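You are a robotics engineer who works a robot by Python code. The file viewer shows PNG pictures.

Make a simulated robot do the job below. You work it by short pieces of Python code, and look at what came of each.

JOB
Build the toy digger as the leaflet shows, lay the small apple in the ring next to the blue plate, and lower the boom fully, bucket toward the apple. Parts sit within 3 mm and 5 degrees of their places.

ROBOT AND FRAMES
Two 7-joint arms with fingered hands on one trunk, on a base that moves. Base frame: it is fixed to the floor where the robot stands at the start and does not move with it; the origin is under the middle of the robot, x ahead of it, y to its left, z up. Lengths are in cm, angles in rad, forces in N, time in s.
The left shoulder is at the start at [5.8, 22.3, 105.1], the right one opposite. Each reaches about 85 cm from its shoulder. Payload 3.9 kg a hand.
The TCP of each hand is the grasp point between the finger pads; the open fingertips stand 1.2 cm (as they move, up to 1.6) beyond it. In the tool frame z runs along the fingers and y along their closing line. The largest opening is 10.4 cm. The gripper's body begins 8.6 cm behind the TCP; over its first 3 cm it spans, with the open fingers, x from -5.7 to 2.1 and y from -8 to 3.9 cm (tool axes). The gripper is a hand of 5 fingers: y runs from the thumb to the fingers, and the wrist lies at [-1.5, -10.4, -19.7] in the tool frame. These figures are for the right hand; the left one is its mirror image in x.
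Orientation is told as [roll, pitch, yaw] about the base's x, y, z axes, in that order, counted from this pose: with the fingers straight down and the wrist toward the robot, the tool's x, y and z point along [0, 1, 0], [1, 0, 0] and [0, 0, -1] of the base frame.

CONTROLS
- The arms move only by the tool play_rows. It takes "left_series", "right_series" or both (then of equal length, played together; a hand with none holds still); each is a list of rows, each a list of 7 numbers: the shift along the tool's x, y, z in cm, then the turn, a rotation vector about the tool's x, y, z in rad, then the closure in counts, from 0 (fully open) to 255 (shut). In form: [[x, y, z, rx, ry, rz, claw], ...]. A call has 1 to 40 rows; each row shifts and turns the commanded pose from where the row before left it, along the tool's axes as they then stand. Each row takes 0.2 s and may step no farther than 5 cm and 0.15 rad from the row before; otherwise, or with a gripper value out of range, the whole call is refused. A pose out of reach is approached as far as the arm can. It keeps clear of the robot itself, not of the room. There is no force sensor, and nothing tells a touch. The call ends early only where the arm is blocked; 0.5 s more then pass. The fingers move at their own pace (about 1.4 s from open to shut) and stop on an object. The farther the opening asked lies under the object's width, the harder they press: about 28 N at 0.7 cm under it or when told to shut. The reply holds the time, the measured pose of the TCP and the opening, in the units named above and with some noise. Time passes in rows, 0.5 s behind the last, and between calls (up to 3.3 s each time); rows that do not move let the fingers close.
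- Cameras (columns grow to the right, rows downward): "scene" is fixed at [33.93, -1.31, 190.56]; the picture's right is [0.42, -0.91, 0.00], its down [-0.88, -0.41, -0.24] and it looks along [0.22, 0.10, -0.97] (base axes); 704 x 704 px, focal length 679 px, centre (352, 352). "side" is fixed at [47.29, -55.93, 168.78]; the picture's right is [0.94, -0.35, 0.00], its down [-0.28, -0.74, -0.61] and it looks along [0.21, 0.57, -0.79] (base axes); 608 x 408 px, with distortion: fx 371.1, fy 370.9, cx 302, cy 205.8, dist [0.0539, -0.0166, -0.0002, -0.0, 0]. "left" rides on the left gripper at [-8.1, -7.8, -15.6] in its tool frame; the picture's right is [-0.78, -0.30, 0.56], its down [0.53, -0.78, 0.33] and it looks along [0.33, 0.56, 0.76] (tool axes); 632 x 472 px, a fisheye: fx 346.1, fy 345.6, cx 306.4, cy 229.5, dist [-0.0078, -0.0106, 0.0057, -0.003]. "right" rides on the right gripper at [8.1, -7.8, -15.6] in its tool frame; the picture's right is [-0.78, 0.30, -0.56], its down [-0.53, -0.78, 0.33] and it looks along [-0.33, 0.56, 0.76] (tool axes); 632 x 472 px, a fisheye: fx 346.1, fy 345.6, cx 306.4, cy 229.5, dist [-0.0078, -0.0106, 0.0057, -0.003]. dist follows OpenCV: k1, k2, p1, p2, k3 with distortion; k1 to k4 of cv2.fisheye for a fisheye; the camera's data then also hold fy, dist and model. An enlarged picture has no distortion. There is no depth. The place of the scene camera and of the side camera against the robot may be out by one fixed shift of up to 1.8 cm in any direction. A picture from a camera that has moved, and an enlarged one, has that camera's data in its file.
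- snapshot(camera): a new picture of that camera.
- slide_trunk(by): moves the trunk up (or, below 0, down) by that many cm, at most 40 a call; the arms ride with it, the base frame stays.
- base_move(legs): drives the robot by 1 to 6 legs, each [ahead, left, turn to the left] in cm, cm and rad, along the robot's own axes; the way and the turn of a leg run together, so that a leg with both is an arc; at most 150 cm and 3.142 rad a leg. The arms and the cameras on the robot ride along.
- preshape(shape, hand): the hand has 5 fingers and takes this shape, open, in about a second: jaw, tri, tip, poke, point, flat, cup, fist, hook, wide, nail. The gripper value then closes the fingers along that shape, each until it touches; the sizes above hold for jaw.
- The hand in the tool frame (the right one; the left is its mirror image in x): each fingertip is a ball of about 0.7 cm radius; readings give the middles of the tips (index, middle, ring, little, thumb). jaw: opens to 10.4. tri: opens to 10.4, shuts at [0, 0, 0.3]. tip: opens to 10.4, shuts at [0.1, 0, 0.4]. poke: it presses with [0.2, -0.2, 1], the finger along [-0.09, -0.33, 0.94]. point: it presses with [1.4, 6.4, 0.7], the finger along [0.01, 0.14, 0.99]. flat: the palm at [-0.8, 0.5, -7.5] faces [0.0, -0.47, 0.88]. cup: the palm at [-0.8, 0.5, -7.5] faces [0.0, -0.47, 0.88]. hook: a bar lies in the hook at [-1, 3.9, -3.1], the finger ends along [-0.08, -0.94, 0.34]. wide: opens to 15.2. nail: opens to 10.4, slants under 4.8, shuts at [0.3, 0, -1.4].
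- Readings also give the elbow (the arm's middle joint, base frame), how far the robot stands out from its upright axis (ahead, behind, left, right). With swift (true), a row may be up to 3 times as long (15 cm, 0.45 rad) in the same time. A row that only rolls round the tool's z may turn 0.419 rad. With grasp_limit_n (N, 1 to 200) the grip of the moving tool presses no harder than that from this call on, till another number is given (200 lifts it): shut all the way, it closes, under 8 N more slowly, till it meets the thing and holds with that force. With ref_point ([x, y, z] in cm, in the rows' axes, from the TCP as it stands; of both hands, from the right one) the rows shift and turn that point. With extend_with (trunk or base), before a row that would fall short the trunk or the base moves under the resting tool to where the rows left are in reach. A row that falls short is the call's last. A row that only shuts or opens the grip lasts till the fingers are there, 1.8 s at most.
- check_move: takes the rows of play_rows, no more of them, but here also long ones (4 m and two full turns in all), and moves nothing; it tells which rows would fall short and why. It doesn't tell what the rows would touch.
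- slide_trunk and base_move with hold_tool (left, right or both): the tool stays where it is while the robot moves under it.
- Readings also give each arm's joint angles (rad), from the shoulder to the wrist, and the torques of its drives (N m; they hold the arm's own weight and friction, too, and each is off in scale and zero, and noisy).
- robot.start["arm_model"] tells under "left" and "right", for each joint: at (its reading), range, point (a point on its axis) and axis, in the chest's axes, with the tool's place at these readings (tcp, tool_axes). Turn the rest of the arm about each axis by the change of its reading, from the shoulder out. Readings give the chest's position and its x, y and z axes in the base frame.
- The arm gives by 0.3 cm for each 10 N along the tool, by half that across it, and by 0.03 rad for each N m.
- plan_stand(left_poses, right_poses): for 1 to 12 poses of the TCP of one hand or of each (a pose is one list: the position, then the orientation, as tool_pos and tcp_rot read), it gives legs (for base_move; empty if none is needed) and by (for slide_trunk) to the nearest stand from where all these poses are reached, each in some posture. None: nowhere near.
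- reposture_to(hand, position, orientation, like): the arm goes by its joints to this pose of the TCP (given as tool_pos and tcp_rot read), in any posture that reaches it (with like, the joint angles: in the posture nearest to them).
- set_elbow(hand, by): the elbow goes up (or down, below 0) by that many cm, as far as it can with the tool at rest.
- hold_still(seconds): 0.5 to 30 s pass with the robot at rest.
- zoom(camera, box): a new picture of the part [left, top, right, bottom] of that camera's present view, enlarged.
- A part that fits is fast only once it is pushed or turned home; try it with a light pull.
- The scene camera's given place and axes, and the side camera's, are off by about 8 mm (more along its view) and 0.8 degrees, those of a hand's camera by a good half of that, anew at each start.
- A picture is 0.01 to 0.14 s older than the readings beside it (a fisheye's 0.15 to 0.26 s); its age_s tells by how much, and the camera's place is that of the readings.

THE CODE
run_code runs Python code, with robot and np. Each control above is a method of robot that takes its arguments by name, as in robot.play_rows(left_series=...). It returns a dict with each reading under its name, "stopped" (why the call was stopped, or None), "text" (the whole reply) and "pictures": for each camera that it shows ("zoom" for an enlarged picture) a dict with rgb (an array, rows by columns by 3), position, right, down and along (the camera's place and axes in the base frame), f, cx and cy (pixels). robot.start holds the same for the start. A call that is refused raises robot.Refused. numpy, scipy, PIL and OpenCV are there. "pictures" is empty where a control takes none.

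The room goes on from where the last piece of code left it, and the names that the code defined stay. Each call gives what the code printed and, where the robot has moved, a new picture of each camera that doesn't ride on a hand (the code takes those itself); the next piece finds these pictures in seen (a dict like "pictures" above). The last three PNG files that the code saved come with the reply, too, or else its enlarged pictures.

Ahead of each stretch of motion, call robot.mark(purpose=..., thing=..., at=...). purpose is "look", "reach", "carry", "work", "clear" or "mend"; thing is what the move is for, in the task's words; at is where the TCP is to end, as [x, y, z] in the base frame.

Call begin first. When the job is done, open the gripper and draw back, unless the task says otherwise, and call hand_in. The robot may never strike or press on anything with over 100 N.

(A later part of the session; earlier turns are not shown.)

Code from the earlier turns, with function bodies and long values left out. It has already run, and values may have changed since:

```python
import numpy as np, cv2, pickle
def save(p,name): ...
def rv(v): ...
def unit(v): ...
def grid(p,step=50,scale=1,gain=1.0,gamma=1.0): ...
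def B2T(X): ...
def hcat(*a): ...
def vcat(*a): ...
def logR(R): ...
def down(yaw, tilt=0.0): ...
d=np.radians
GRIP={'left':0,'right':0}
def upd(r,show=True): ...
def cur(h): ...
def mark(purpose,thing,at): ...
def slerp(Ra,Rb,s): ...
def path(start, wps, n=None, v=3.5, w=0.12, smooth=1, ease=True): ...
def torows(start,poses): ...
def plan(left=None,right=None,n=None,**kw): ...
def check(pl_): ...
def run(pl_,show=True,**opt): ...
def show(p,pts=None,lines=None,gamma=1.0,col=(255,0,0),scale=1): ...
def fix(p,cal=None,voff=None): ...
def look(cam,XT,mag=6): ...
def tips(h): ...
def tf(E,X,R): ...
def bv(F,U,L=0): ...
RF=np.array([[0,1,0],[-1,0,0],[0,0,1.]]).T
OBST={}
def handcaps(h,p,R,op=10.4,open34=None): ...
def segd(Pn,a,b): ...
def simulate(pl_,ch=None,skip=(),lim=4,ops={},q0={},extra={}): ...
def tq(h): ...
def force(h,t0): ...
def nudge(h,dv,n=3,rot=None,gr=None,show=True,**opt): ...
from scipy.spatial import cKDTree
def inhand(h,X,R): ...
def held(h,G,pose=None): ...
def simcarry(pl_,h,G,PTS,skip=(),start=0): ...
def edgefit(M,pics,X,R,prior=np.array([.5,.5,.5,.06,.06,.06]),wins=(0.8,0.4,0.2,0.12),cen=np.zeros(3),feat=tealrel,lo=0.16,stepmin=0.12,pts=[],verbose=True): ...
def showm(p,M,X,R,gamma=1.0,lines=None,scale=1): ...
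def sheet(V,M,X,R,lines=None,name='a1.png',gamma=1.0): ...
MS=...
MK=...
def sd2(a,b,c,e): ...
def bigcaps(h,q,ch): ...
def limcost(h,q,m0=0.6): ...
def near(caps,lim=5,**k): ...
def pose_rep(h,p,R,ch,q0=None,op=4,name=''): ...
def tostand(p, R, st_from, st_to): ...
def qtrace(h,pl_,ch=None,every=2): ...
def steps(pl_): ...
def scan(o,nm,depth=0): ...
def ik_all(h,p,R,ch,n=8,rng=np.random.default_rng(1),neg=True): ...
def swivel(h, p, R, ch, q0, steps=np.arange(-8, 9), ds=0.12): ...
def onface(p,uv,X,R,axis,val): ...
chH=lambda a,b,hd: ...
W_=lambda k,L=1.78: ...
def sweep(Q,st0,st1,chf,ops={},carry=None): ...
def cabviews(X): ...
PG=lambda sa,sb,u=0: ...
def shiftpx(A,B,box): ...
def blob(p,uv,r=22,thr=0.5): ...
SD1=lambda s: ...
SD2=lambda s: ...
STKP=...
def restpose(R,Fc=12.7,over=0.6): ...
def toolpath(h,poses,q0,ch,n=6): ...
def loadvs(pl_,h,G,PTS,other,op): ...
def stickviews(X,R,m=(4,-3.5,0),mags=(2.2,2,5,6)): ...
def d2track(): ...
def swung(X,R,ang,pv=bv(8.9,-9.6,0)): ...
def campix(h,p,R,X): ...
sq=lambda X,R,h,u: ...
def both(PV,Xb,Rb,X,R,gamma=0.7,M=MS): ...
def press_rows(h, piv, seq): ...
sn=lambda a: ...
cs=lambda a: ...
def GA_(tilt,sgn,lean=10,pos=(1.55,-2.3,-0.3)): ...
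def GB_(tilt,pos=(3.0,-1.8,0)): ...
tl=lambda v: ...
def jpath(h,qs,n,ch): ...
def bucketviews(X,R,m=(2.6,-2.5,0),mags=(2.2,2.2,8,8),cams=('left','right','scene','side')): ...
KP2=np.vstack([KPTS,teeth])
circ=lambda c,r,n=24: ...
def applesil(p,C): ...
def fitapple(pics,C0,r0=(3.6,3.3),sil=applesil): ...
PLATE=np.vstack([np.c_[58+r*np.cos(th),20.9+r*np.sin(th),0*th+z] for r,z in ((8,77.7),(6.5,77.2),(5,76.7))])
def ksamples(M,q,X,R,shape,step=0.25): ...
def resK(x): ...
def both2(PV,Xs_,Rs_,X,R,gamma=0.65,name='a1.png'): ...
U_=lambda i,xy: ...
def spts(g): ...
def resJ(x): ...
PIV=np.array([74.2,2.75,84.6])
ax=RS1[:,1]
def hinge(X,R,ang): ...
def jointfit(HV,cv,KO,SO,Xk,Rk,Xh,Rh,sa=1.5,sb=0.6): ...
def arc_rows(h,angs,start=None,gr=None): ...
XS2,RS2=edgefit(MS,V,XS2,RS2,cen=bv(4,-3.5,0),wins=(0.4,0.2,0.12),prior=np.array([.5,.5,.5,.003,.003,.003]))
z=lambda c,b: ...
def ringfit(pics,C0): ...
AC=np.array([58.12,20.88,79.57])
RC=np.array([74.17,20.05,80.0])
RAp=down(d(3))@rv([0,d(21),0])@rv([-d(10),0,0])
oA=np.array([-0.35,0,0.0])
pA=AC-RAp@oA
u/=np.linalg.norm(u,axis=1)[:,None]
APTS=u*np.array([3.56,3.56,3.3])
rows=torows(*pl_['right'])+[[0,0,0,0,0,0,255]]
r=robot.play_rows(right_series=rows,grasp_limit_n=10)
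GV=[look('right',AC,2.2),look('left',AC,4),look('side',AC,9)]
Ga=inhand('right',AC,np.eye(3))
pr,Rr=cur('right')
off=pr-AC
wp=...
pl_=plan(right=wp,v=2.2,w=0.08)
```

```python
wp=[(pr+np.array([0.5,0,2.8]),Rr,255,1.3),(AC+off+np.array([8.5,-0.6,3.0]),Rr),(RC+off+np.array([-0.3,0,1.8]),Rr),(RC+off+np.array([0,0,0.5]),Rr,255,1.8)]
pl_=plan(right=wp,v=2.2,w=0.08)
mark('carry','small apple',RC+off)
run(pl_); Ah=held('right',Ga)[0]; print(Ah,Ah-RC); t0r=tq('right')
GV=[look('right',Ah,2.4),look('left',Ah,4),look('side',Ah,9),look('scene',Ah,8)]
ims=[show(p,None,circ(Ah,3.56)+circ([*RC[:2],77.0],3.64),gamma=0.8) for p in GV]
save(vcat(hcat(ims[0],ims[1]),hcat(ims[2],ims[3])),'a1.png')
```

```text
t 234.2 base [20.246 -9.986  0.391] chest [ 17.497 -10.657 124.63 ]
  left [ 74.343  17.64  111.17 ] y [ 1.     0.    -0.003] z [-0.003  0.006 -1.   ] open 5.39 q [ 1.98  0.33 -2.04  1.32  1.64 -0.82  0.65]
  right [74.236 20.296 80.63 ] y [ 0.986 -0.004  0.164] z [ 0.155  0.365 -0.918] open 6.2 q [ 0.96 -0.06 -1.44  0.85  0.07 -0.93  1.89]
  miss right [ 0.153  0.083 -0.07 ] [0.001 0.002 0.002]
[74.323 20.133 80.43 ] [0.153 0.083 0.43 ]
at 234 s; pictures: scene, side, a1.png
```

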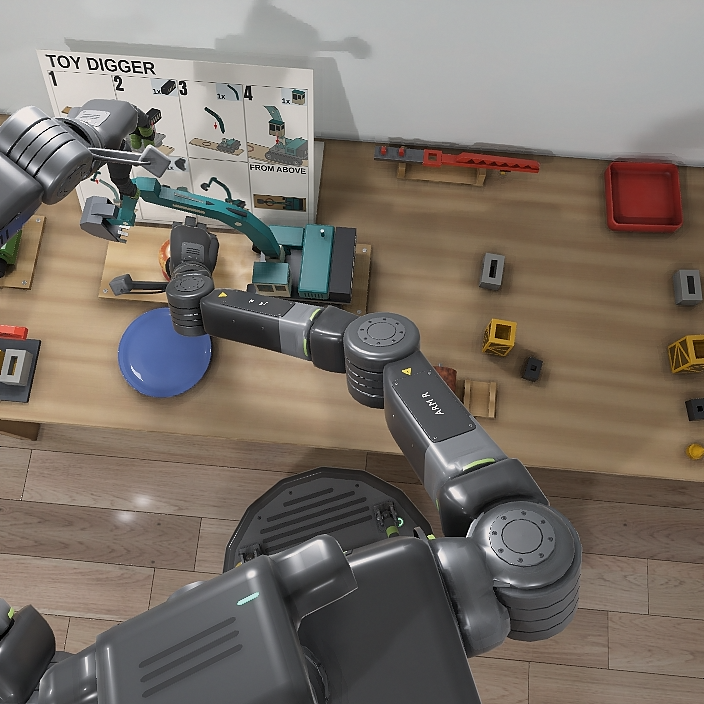

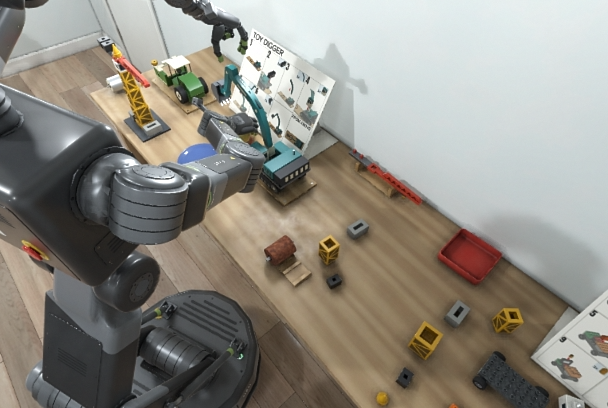

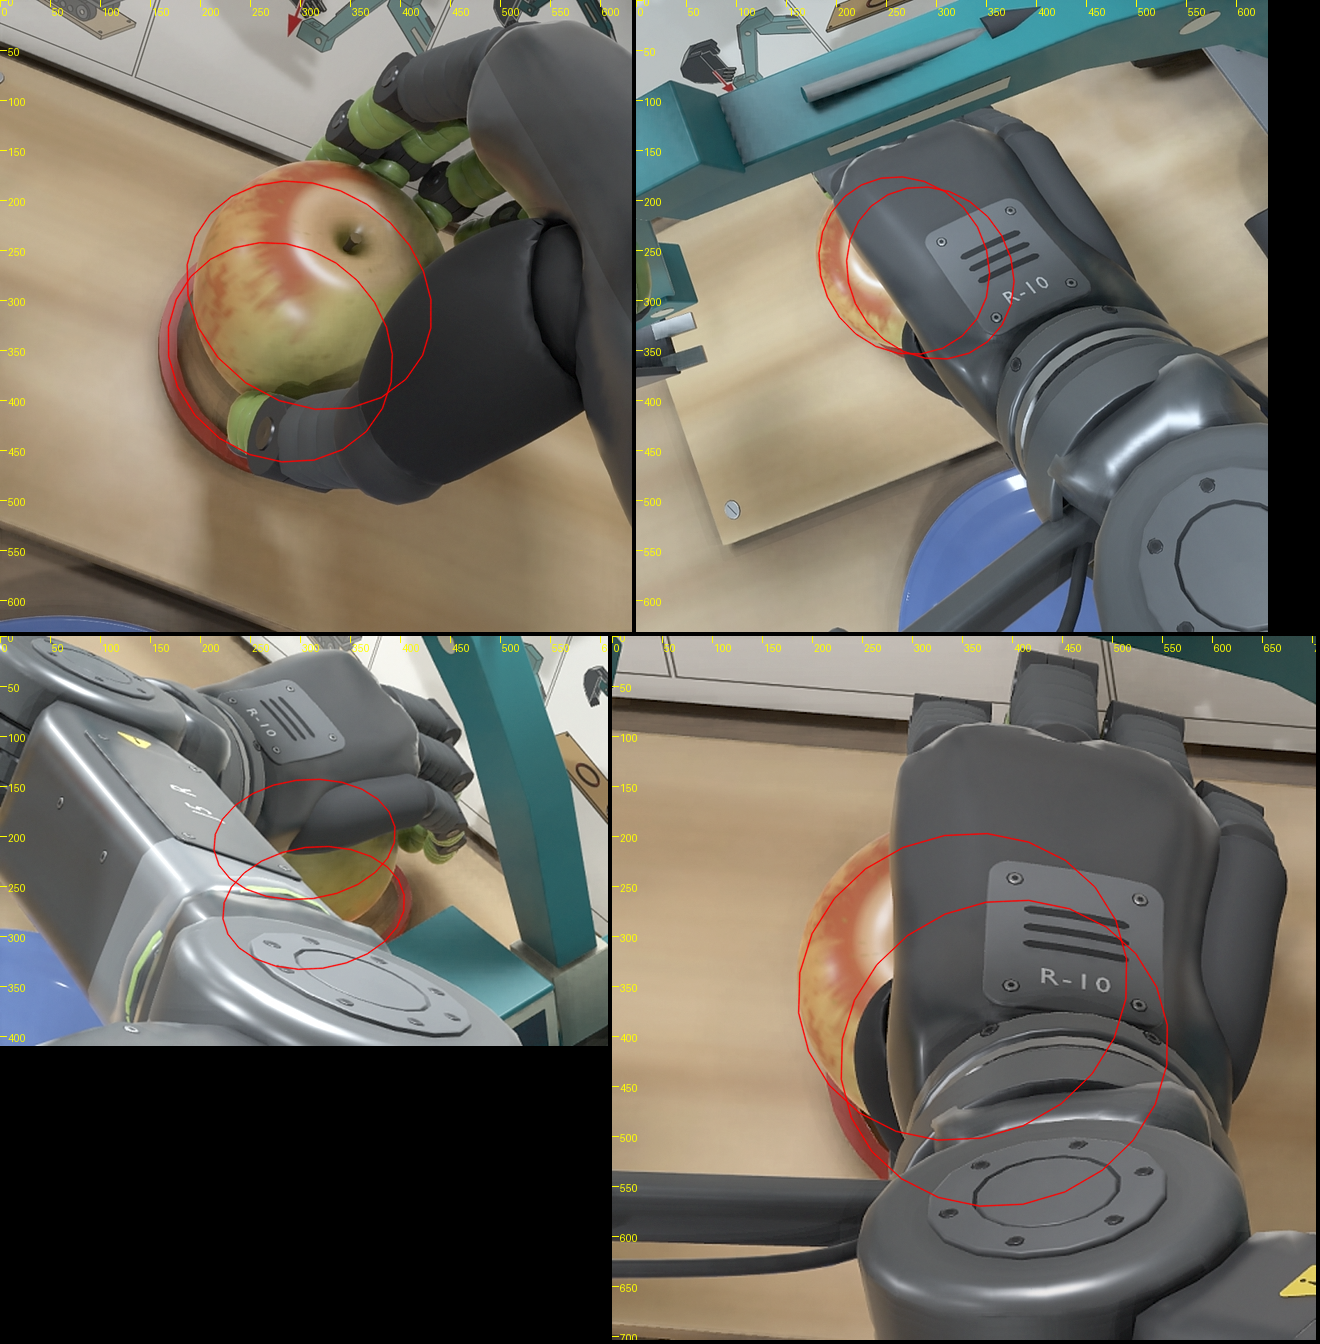

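```python
nudge('right',[-0.14,-0.07,-0.6],n=3); print('force',force('right',t0r)); Ah=held('right',Ga)[0]; print(Ah-RC)
G2=look('right',Ah,2.4); print('apple in hand px',shiftpx(GV[0],G2,(230,190,380,330)),'thumb',shiftpx(GV[0],G2,(230,400,320,480)))
save(hcat(grid(GV[0],gamma=0.8),grid(G2,gamma=0.8)),'a1.png')
```

```text
t 235.0 right [74.045 20.356 79.99 ] moved [-0.191  0.061 -0.64 ] turned [0. 0. 0.] open 6.21
force [-2.284 -3.504  3.336]
[-0.038  0.144 -0.21 ]
apple in hand px [ 5.69 -2.08  1.  ] thumb [ 5.77 -2.62  0.98]
at 235 s; pictures: scene, side, a1.png
```

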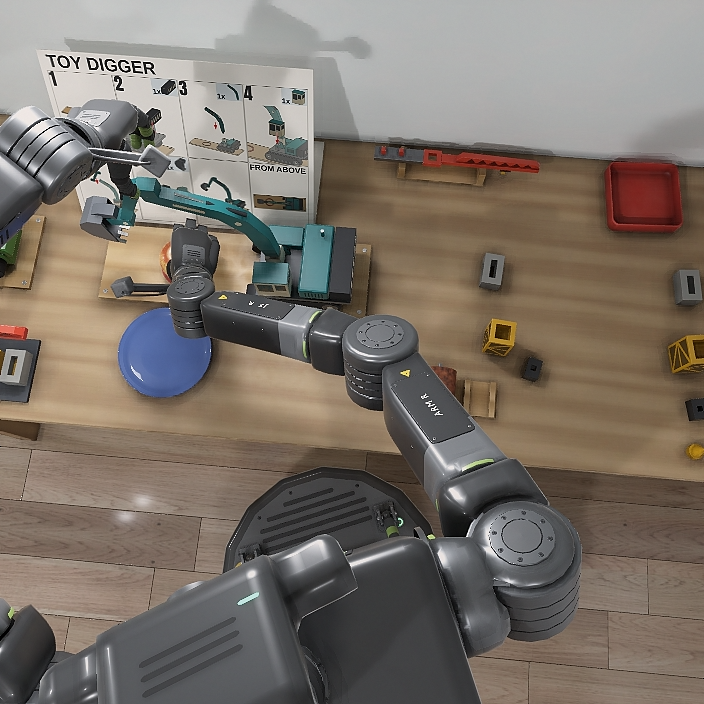

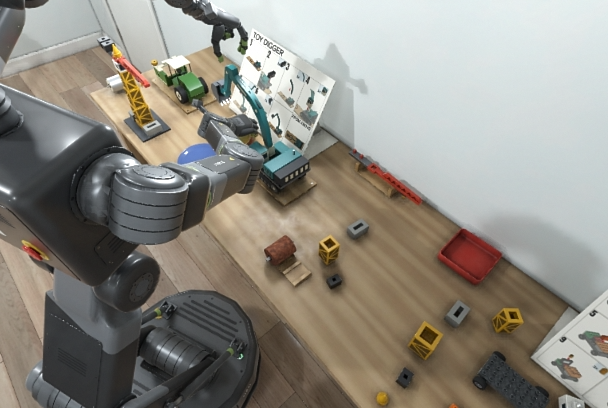

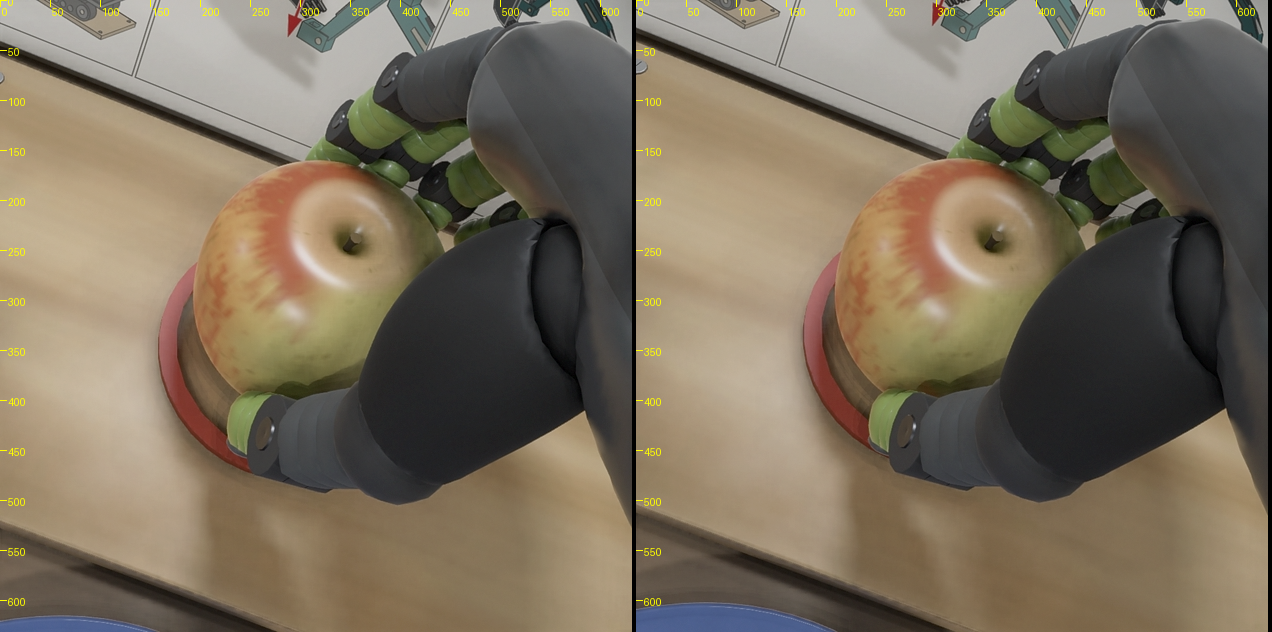

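```python
pr,Rr=cur('right'); p0_=pr+np.array([0,-0.08,-0.13])
OBST['apple']=RC+np.array([0,0,-0.2])+APTS
pOut=np.array([55.0,11.0,88.0]); ROut=down(d(3))@rv([0,d(21),0])@rv([-d(14),0,0])
P2=path((p0_,Rr,18),[(p0_-5.0*Rr[:,2],Rr,18,1.2),(p0_-6.4*Rr[:,2]+np.array([-2.5,0,0.2]),Rr,18,1.2),(np.array([63,15,87.3]),slerp(Rr,ROut,.5),18),(pOut,ROut,18)],v=2.6,w=0.08,smooth=0.7)
simulate({'right':((p0_,Rr,18),P2)},lim=6); 
print([round(min(segd(OBST['apple'],a,b).min()-r for n,a,b,r in handcaps('right',p,R,9.6)),1) for p,R,_ in P2])
pl_={'right':((pr,Rr,255),[(p0_,Rr,255),(p0_,Rr,18)]+P2)}; steps(pl_); check(pl_)
for X in ([74.2,25,80],[74.2,27,97],[74.2,18,107],[74.2,2.75,84.6]): print(campix('right',pOut,ROut,X))
```

```text
sim right 13 rows err 0.00 margin 0.33 [ 0.28  0.04 -1.04  1.87 -0.57 -1.51  1.49] elbow [ 38. -26.  93.]
  near: {('right', 'leaflet'): (3.8, 'ringtip', 0), ('right', 'digger'): (5.6, 'little', 0), ('right', 'cab'): (3.3, 'little', 8), ('right', 'stick'): (5.6, 'palm', 2), ('right', 'boom'): (4.1, 'palm', 4), ('right', 'apple'): (1.2, 'thumb', 0), ('right', 'table'): (2.5, 'thumbtip', 0)} arm-arm (np.float64(10.4), 'thumbtip', 'cam', 3)
[np.float64(1.1), np.float64(1.5), np.float64(2.3), np.float64(2.7), np.float64(2.9), np.float64(3.6), np.float64(4.7), np.float64(6.2), np.float64(8.0), np.float64(9.9), np.float64(12.0), np.float64(13.6), np.float64(14.3)]
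right 15 max step 2.41 cm 0.010 rad
every row is in reach
right fingertips at the last pose, as now bent (base frame): [[51.1, 31.3, 88.8], [51.8, 29.9, 88.3], [51.8, 28.2, 87.9], [52.4, 26.4, 88.5], [44.2, 28.4, 87.0]]
(array([ 43.5,  13.2, 103.3]), array([204., 152.]), np.float64(40.4))
(array([ 43.5,  13.2, 103.3]), array([213.,   0.]), np.float64(34.4))
(array([ 43.5,  13.2, 103.3]), array([343., -78.]), np.float64(31.4))
(array([ 43.5,  13.2, 103.3]), array([406., 190.]), np.float64(37.5))
at 235 s; pictures: scene, side
```

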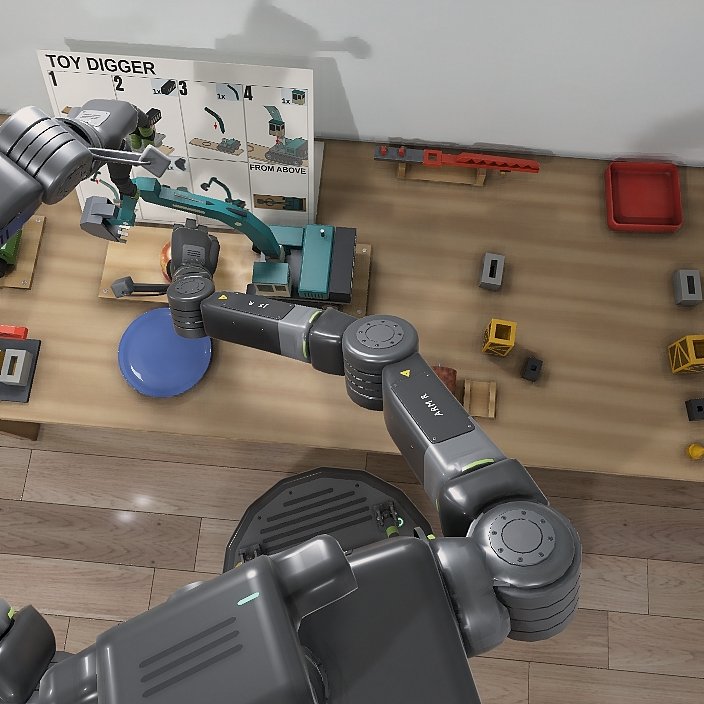

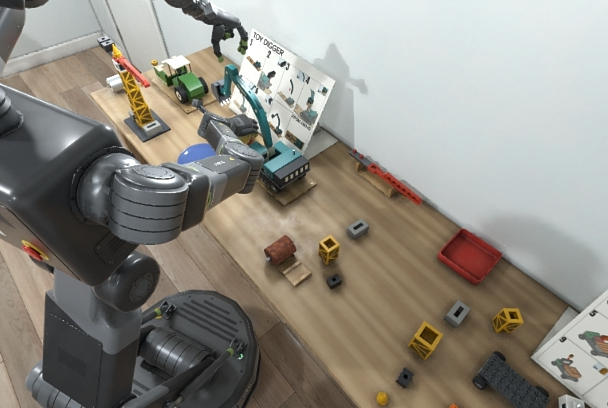

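```python
pOut=np.array([54.0,13.0,89.0]); ROut=down(d(3))@rv([0,d(21),0])@rv([-d(23),0,0])
P2=path((p0_,Rr,18),[(p0_-4.6*Rr[:,2],Rr,18,1.2),(p0_-5.8*Rr[:,2]+np.array([-2.5,0,0.2]),Rr,18,1.2),(np.array([63,16,86.8]),slerp(Rr,ROut,.4),18),(pOut,ROut,18)],v=2.6,w=0.08,smooth=0.7)
simulate({'right':((p0_,Rr,18),P2)},lim=5); 
cl=[round(float(min(segd(OBST['apple'],a,b).min()-r for n,a,b,r in handcaps('right',p,R,9.6))),1) for p,R,_ in P2]; print(cl)
pl_={'right':((pr,Rr,255),[(p0_,Rr,255),(p0_,Rr,18)]+P2)}
txt=robot.check_move(right_series=torows(*pl_['right']))['text']; print(txt); assert 'every row' in txt and min(cl)>0.9
mark('clear','small apple',pOut)
run(pl_)
Ah=RC+np.array([0,0,-0.2]); GV=[look('right',Ah,3.5),look('left',Ah,4),look('side',Ah,10),look('scene',Ah,9)]
ims=[show(p,None,circ(Ah,3.56)+circ([*RC[:2],77.0],3.64),gamma=0.9) for p in GV]
save(vcat(hcat(ims[0],ims[1]),hcat(ims[2],ims[3])),'a1.png')
```

```text
sim right 13 rows err 0.00 margin 0.33 [ 0.24 -0.05 -1.1   1.77 -0.82 -1.5   1.55] elbow [ 36. -23.  93.]
  near: {('right', 'leaflet'): (3.8, 'ringtip', 0), ('right', 'cab'): (4.2, 'little', 7), ('right', 'boom'): (4.5, 'palm', 4), ('right', 'apple'): (1.2, 'thumb', 0), ('right', 'table'): (2.5, 'thumbtip', 0)} arm-arm (np.float64(10.7), 'thumbtip', 'wrist', 2)
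[1.1, 1.5, 2.1, 2.4, 2.5, 3.3, 4.6, 6.3, 8.4, 10.6, 12.9, 14.7, 15.5]
every row is in reach
right fingertips at the last pose, as now bent (base frame): [[49.4, 32.6, 90.4], [50.1, 31.2, 89.9], [50.1, 29.5, 89.4], [50.5, 27.6, 89.9], [42.7, 30.2, 87.5]]
t 239.9 base [20.246 -9.986  0.391] chest [ 17.422 -10.543 124.46 ]
  left [ 74.333  17.612 111.16 ] y [ 1.     0.    -0.003] z [-0.003  0.006 -1.   ] open 5.39 q [ 1.98  0.33 -2.04  1.32  1.65 -0.82  0.65]
  right [53.799 12.91  89.11 ] y [ 0.927 -0.093  0.364] z [ 0.373  0.348 -0.86 ] open 9.69 q [ 0.82  0.06 -1.66  1.78 -0.27 -1.85  2.09]
  miss right [-0.201 -0.09   0.11 ] [-0.002  0.001 -0.002]
at 240 s; pictures: scene, side, a1.png
```

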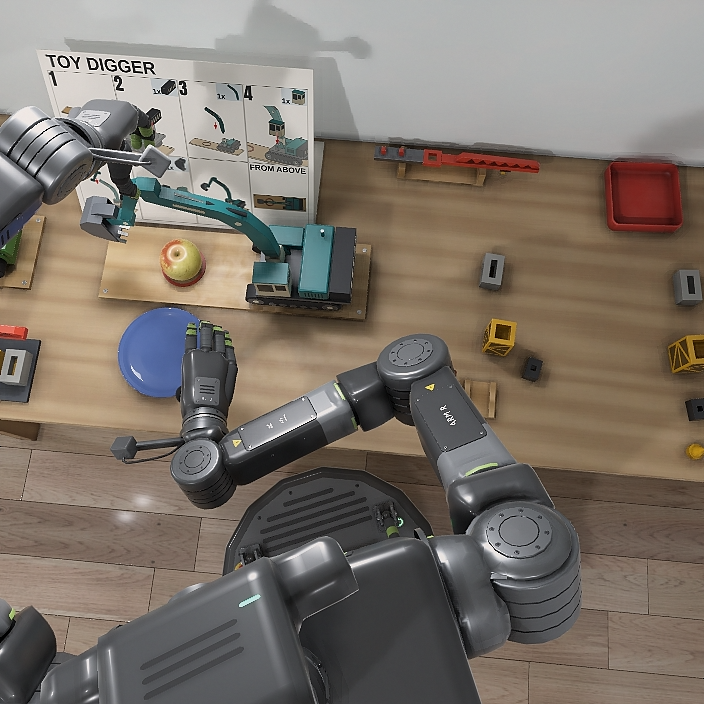

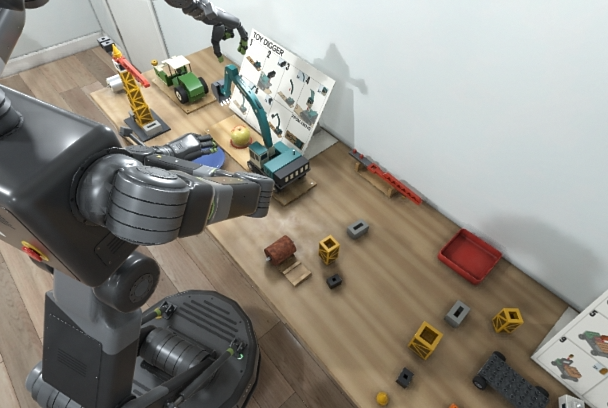

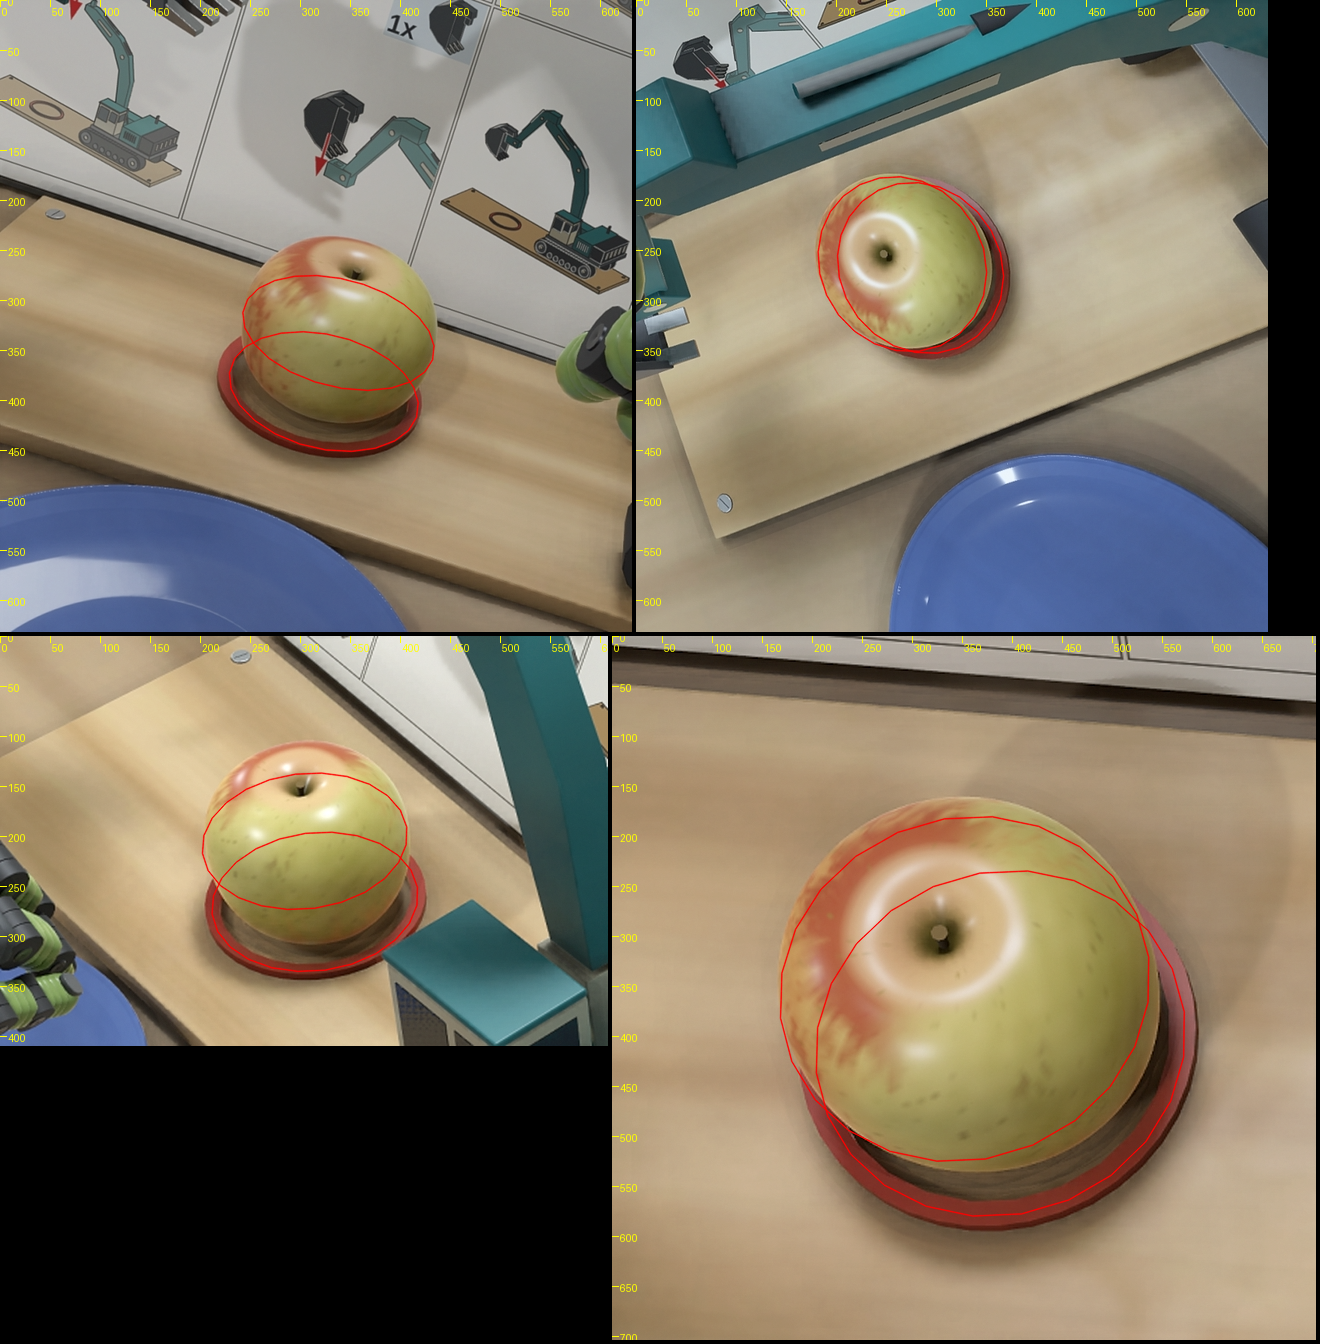

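```python
HVv=[look('left',PIV+np.array([0,0,1]),6),look('side',PIV+np.array([0,0,1]),14),look('scene',PIV+np.array([0,0,1]),14)]
ln=[(PIV-2.2*ax,PIV+2.2*ax)]
save(hcat(*[show(p,[PIV+1.5*ax,PIV+1.9*ax],ln,gamma=0.7) for p in HVv]),'a1.png')
V=[look(c,XS2+RS2@bv(3,-3,0),m) for c,m in (('left',2),('right',3),('scene',6),('side',7))]
XS3,RS3=edgefit(MS,V,XS2,RS2,cen=bv(4,-3.5,0),wins=(0.4,0.2,0.12),prior=np.array([.5,.5,.5,.003,.003,.003])); print(XS3,np.degrees(logR(RF.T@RS3)))
sheet(V,MS,XS3,RS3,name='a2.png')
KW=XS3+RS3@bv(8.75,-8.62,0)+KP2@RS3.T; SW=XS3+STKP@RS3.T; AT=cKDTree(OBST['apple'])
for a in (0,10,15,20,24,26,28,30,32):
    Rr_=rv(ax*d(a)); K=PIV+(KW-PIV)@Rr_.T; S_=PIV+(SW-PIV)@Rr_.T
    print(a,'bucket low z %.2f at b %.1f'%(K[:,2].min(),K[K[:,2].argmin(),1]),'to apple %.1f %.1f'%(AT.query(K)[0].min(),AT.query(S_)[0].min()),'top',hinge(XS3+RS3@bv(0,2,0),RS3,d(a))[0].round(1))
```

```text
fit shift [-0.014  0.037  0.01 ] turn deg [ 0.489 -0.019 -0.165] [('left', 70, 0.063), ('right', 84, 0.13), ('scene', 101, 0.022), ('side', 126, 0.056)]
   sd [0.012 0.013 0.018] [0.082 0.147 0.236]
[ 74.281  17.833 104.883] [-0.291  3.482 -1.267]
0 bucket low z 89.23 at b 26.0 to apple 7.8 11.4 top [ 74.3  18.  106.9]
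10 bucket low z 85.14 at b 26.4 to apple 4.8 8.2 top [ 74.4  21.6 103.9]
15 bucket low z 83.07 at b 29.3 to apple 3.6 6.7 top [ 74.5  23.2 102.2]
20 bucket low z 80.77 at b 29.0 to apple 2.7 5.2 top [ 74.5  24.7 100.3]
24 bucket low z 78.96 at b 28.7 to apple 2.2 4.0 top [74.6 25.7 98.8]
26 bucket low z 78.06 at b 28.5 to apple 2.2 3.5 top [74.6 26.2 98. ]
28 bucket low z 77.16 at b 28.2 to apple 2.2 3.0 top [74.6 26.6 97.1]
30 bucket low z 76.28 at b 28.0 to apple 2.3 2.5 top [74.6 27.1 96.3]
32 bucket low z 75.35 at b 30.1 to apple 2.5 2.1 top [74.7 27.4 95.4]
at 240 s; pictures: a1.png, a2.png
```

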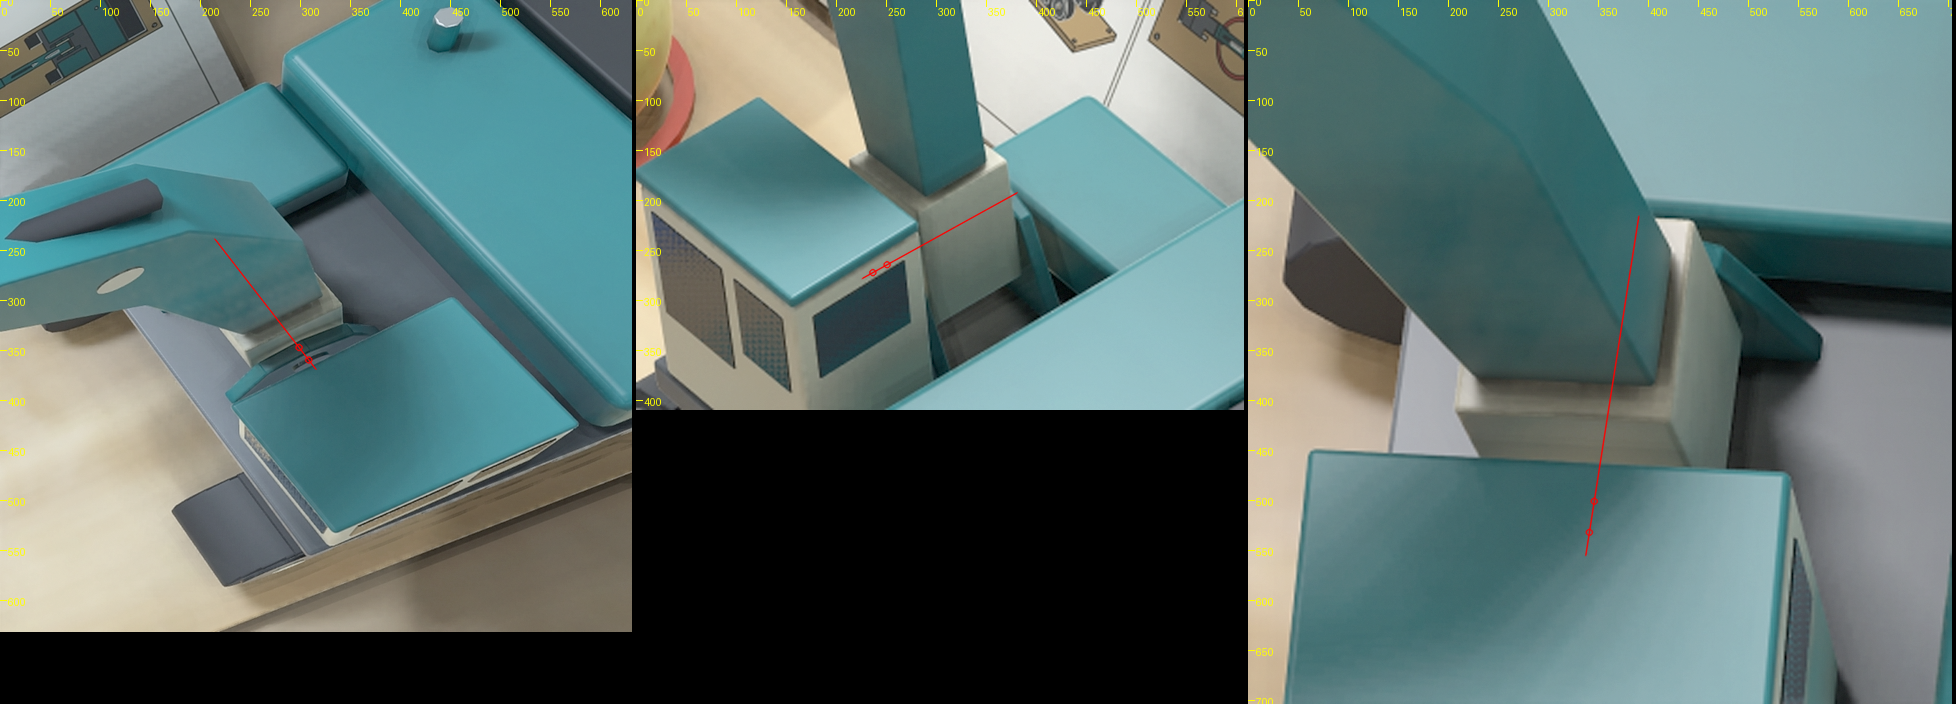

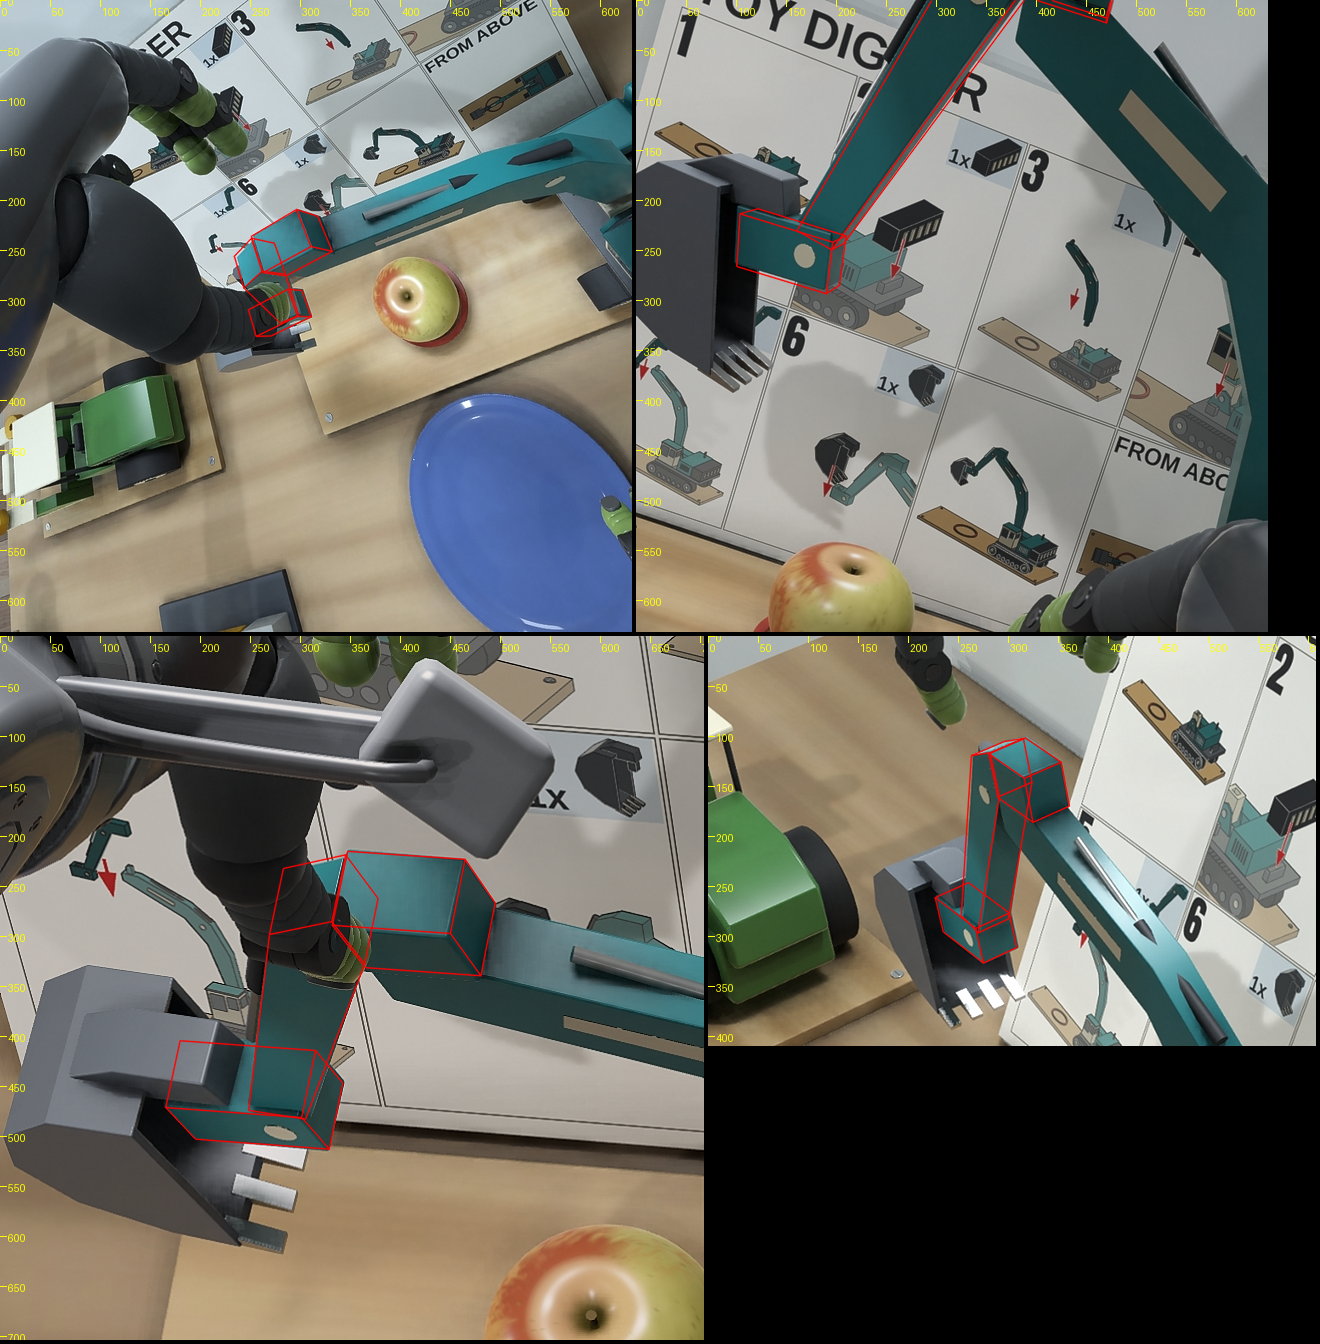

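```python
ax=unit(np.array([-1,0.018,0.0]))
top3=XS3+RS3@bv(0,2.0,0)
mark('reach','boom',top3+np.array([0,0,1.0]))
r=robot.preshape(shape='poke',hand='left'); upd(r,False); GRIP['left']=0
print(np.array(r['left_fingertips']),r['left_opening']); print(tips('left'))
PVv=[look('left',top3+np.array([0,0,1.5]),3),look('side',top3+np.array([0,0,2.5]),8)]
save(hcat(*[showm(p,MS,XS3,RS3,gamma=0.7) for p in PVv]),'a1.png')
```

```text
[[-0.1   0.61  0.47]
 [ 0.84 -0.4  -4.14]
 [ 2.57 -0.7  -4.98]
 [ 3.76 -0.9  -5.63]
 [-1.11  0.16 -3.89]] 0.0
[[ 74.936  17.528 110.698]
 [ 73.939  18.44  115.316]
 [ 73.641  20.165 116.167]
 [ 73.442  21.351 116.825]
 [ 74.499  16.492 115.053]]
at 242 s; pictures: scene, side, a1.png
```

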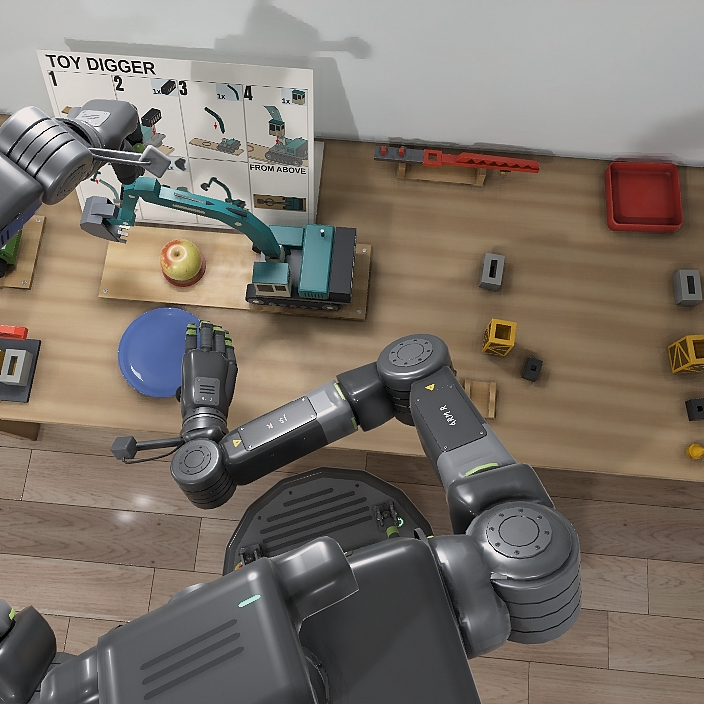

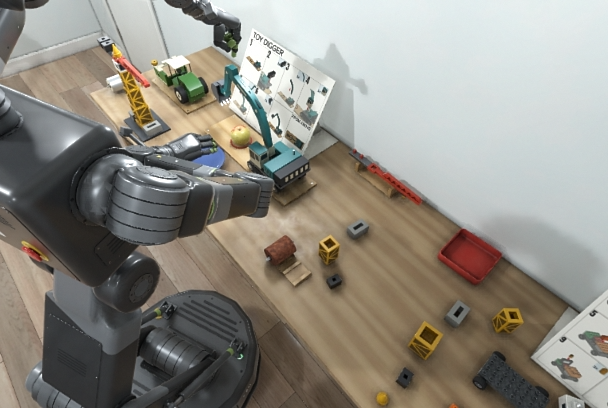

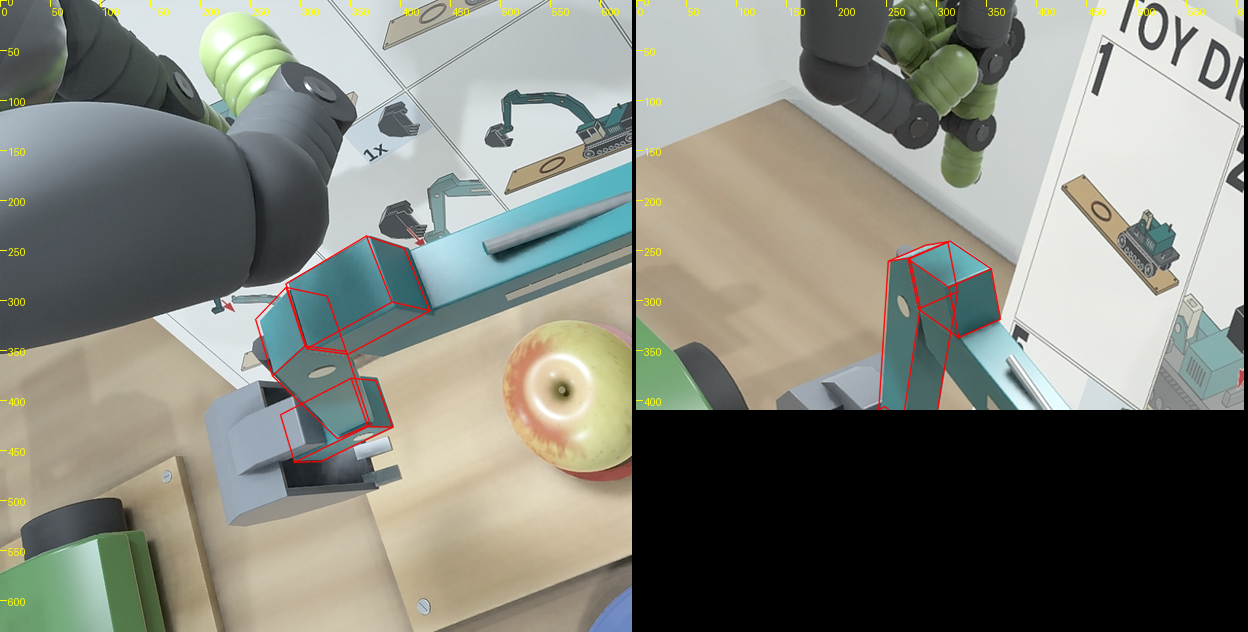

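```python
tipT=np.array([-0.1,0.61,0.47]); pl,Rl=cur('left'); t0=tq('left')
def tcp_at(a):
    C,R=hinge(XS3+RS3@bv(0.15-0.35*a/30,2.68,-0.08),RS3,d(a)); return C-Rl@tipT
def boomangle(guess,show_=True):
    X,R=hinge(XS3,RS3,d(guess))
    V=[look(c,X+R@bv(4,-4,0),m) for c,m in (('left',1.8),('right',3),('scene',6),('side',7))]
    X1,R1=edgefit(MS,V[1:],X,R,cen=bv(4,-3.5,0),wins=(1.2,0.6,0.3,0.15),prior=np.array([.3,1,1,.02,.004,.004]),verbose=False)
    m=bv(4,-3.5,0); v0=XS3+RS3@m-PIV; v1=X1+R1@m-PIV
    ang=np.degrees(np.arctan2(v0[2],v0[1])-np.arctan2(v1[2],v1[1]))
    print('angle by place %.2f, by turn %.2f, radius %.2f -> %.2f, a %.2f'%(ang,np.degrees(logR(R1@RS3.T)@ax),np.hypot(*v0[1:]),np.hypot(*v1[1:]),v1[0]))
    if show_:
        Xk_=X1+R1@bv(8.75,-8.62,0); ims=[]
        for p in V:
            q=fix(p); cam=R1.T@(B2T(q['position'])-Xk_)
            ims.append(showm(p,MS,X1,R1,lines=tf([(a,b) for a,b,n1,n2 in MK[1] if (cam-a)@n1>0 or (cam-a)@n2>0],Xk_,R1),gamma=0.75))
        save(vcat(hcat(ims[0],ims[1]),hcat(ims[2],ims[3])),'a1.png')
    return ang,X1,R1
Uu=RS3[:,2]
poses=[(pl*0.55+(tcp_at(0)+1.6*Uu)*0.45,Rl,0),(tcp_at(0)+1.5*Uu,Rl,0),(tcp_at(0)+0.6*Uu,Rl,0),(tcp_at(0),Rl,0)]+[(tcp_at(a),Rl,0) for a in (1,2.5,4.3,6.2,8.1,10,11.8,13.3,14.5)]
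pl_={'left':((pl,Rl,0),poses)}; steps(pl_)
full={'left':((pl,Rl,0),poses+[(tcp_at(a),Rl,0) for a in range(16,34,2)])}; simulate(full,skip=('stick','boom','bucket'),ops={'left':0},lim=7)
txt=robot.check_move(left_series=torows(*full['left']))['text']; print(txt[:60]); assert 'every row' in txt
mark('work','boom',tcp_at(28))
run(pl_); print('force',force('left',t0)); ang,X6,R6=boomangle(13.5)
print('tip in stick coords',(R6.T@(tips('left')[0]-X6))[[0,2,1]])
```

```text
left 13 max step 1.08 cm 0.000 rad
sim left 22 rows err 0.00 margin 0.80 [ 1.31  0.5  -1.36  1.18  1.12 -0.95  0.34] elbow [ 34.  35. 117.]
  near: {('left', 'crane'): (6.5, 'fore', 21)} arm-arm (np.float64(15.3), 'fore', 'cam', 21)
every row is in reach
left fingertips at the last pose, as n
t 244.6 base [20.246 -9.986  0.391] chest [ 17.388 -10.605 124.69 ]
  left [ 73.977  23.403 103.36 ] y [ 1.     0.    -0.003] z [-0.003  0.006 -1.   ] open 0.0 q [ 1.84  0.42 -2.09  1.3   1.57 -0.68  0.59]
  right [53.816 12.925 89.09 ] y [ 0.927 -0.093  0.364] z [ 0.373  0.348 -0.86 ] open 9.69 q [ 0.82  0.06 -1.66  1.78 -0.27 -1.85  2.09]
  miss left [ 0.142  0.068 -0.129] [0. 0. 0.]
force [1.476 2.971 1.259]
angle by place 15.04, by turn 15.74, radius 25.09 -> 25.21, a 0.19
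tip in stick coords [-0.521  2.64   0.262]
at 245 s; pictures: scene, side, a1.png
```

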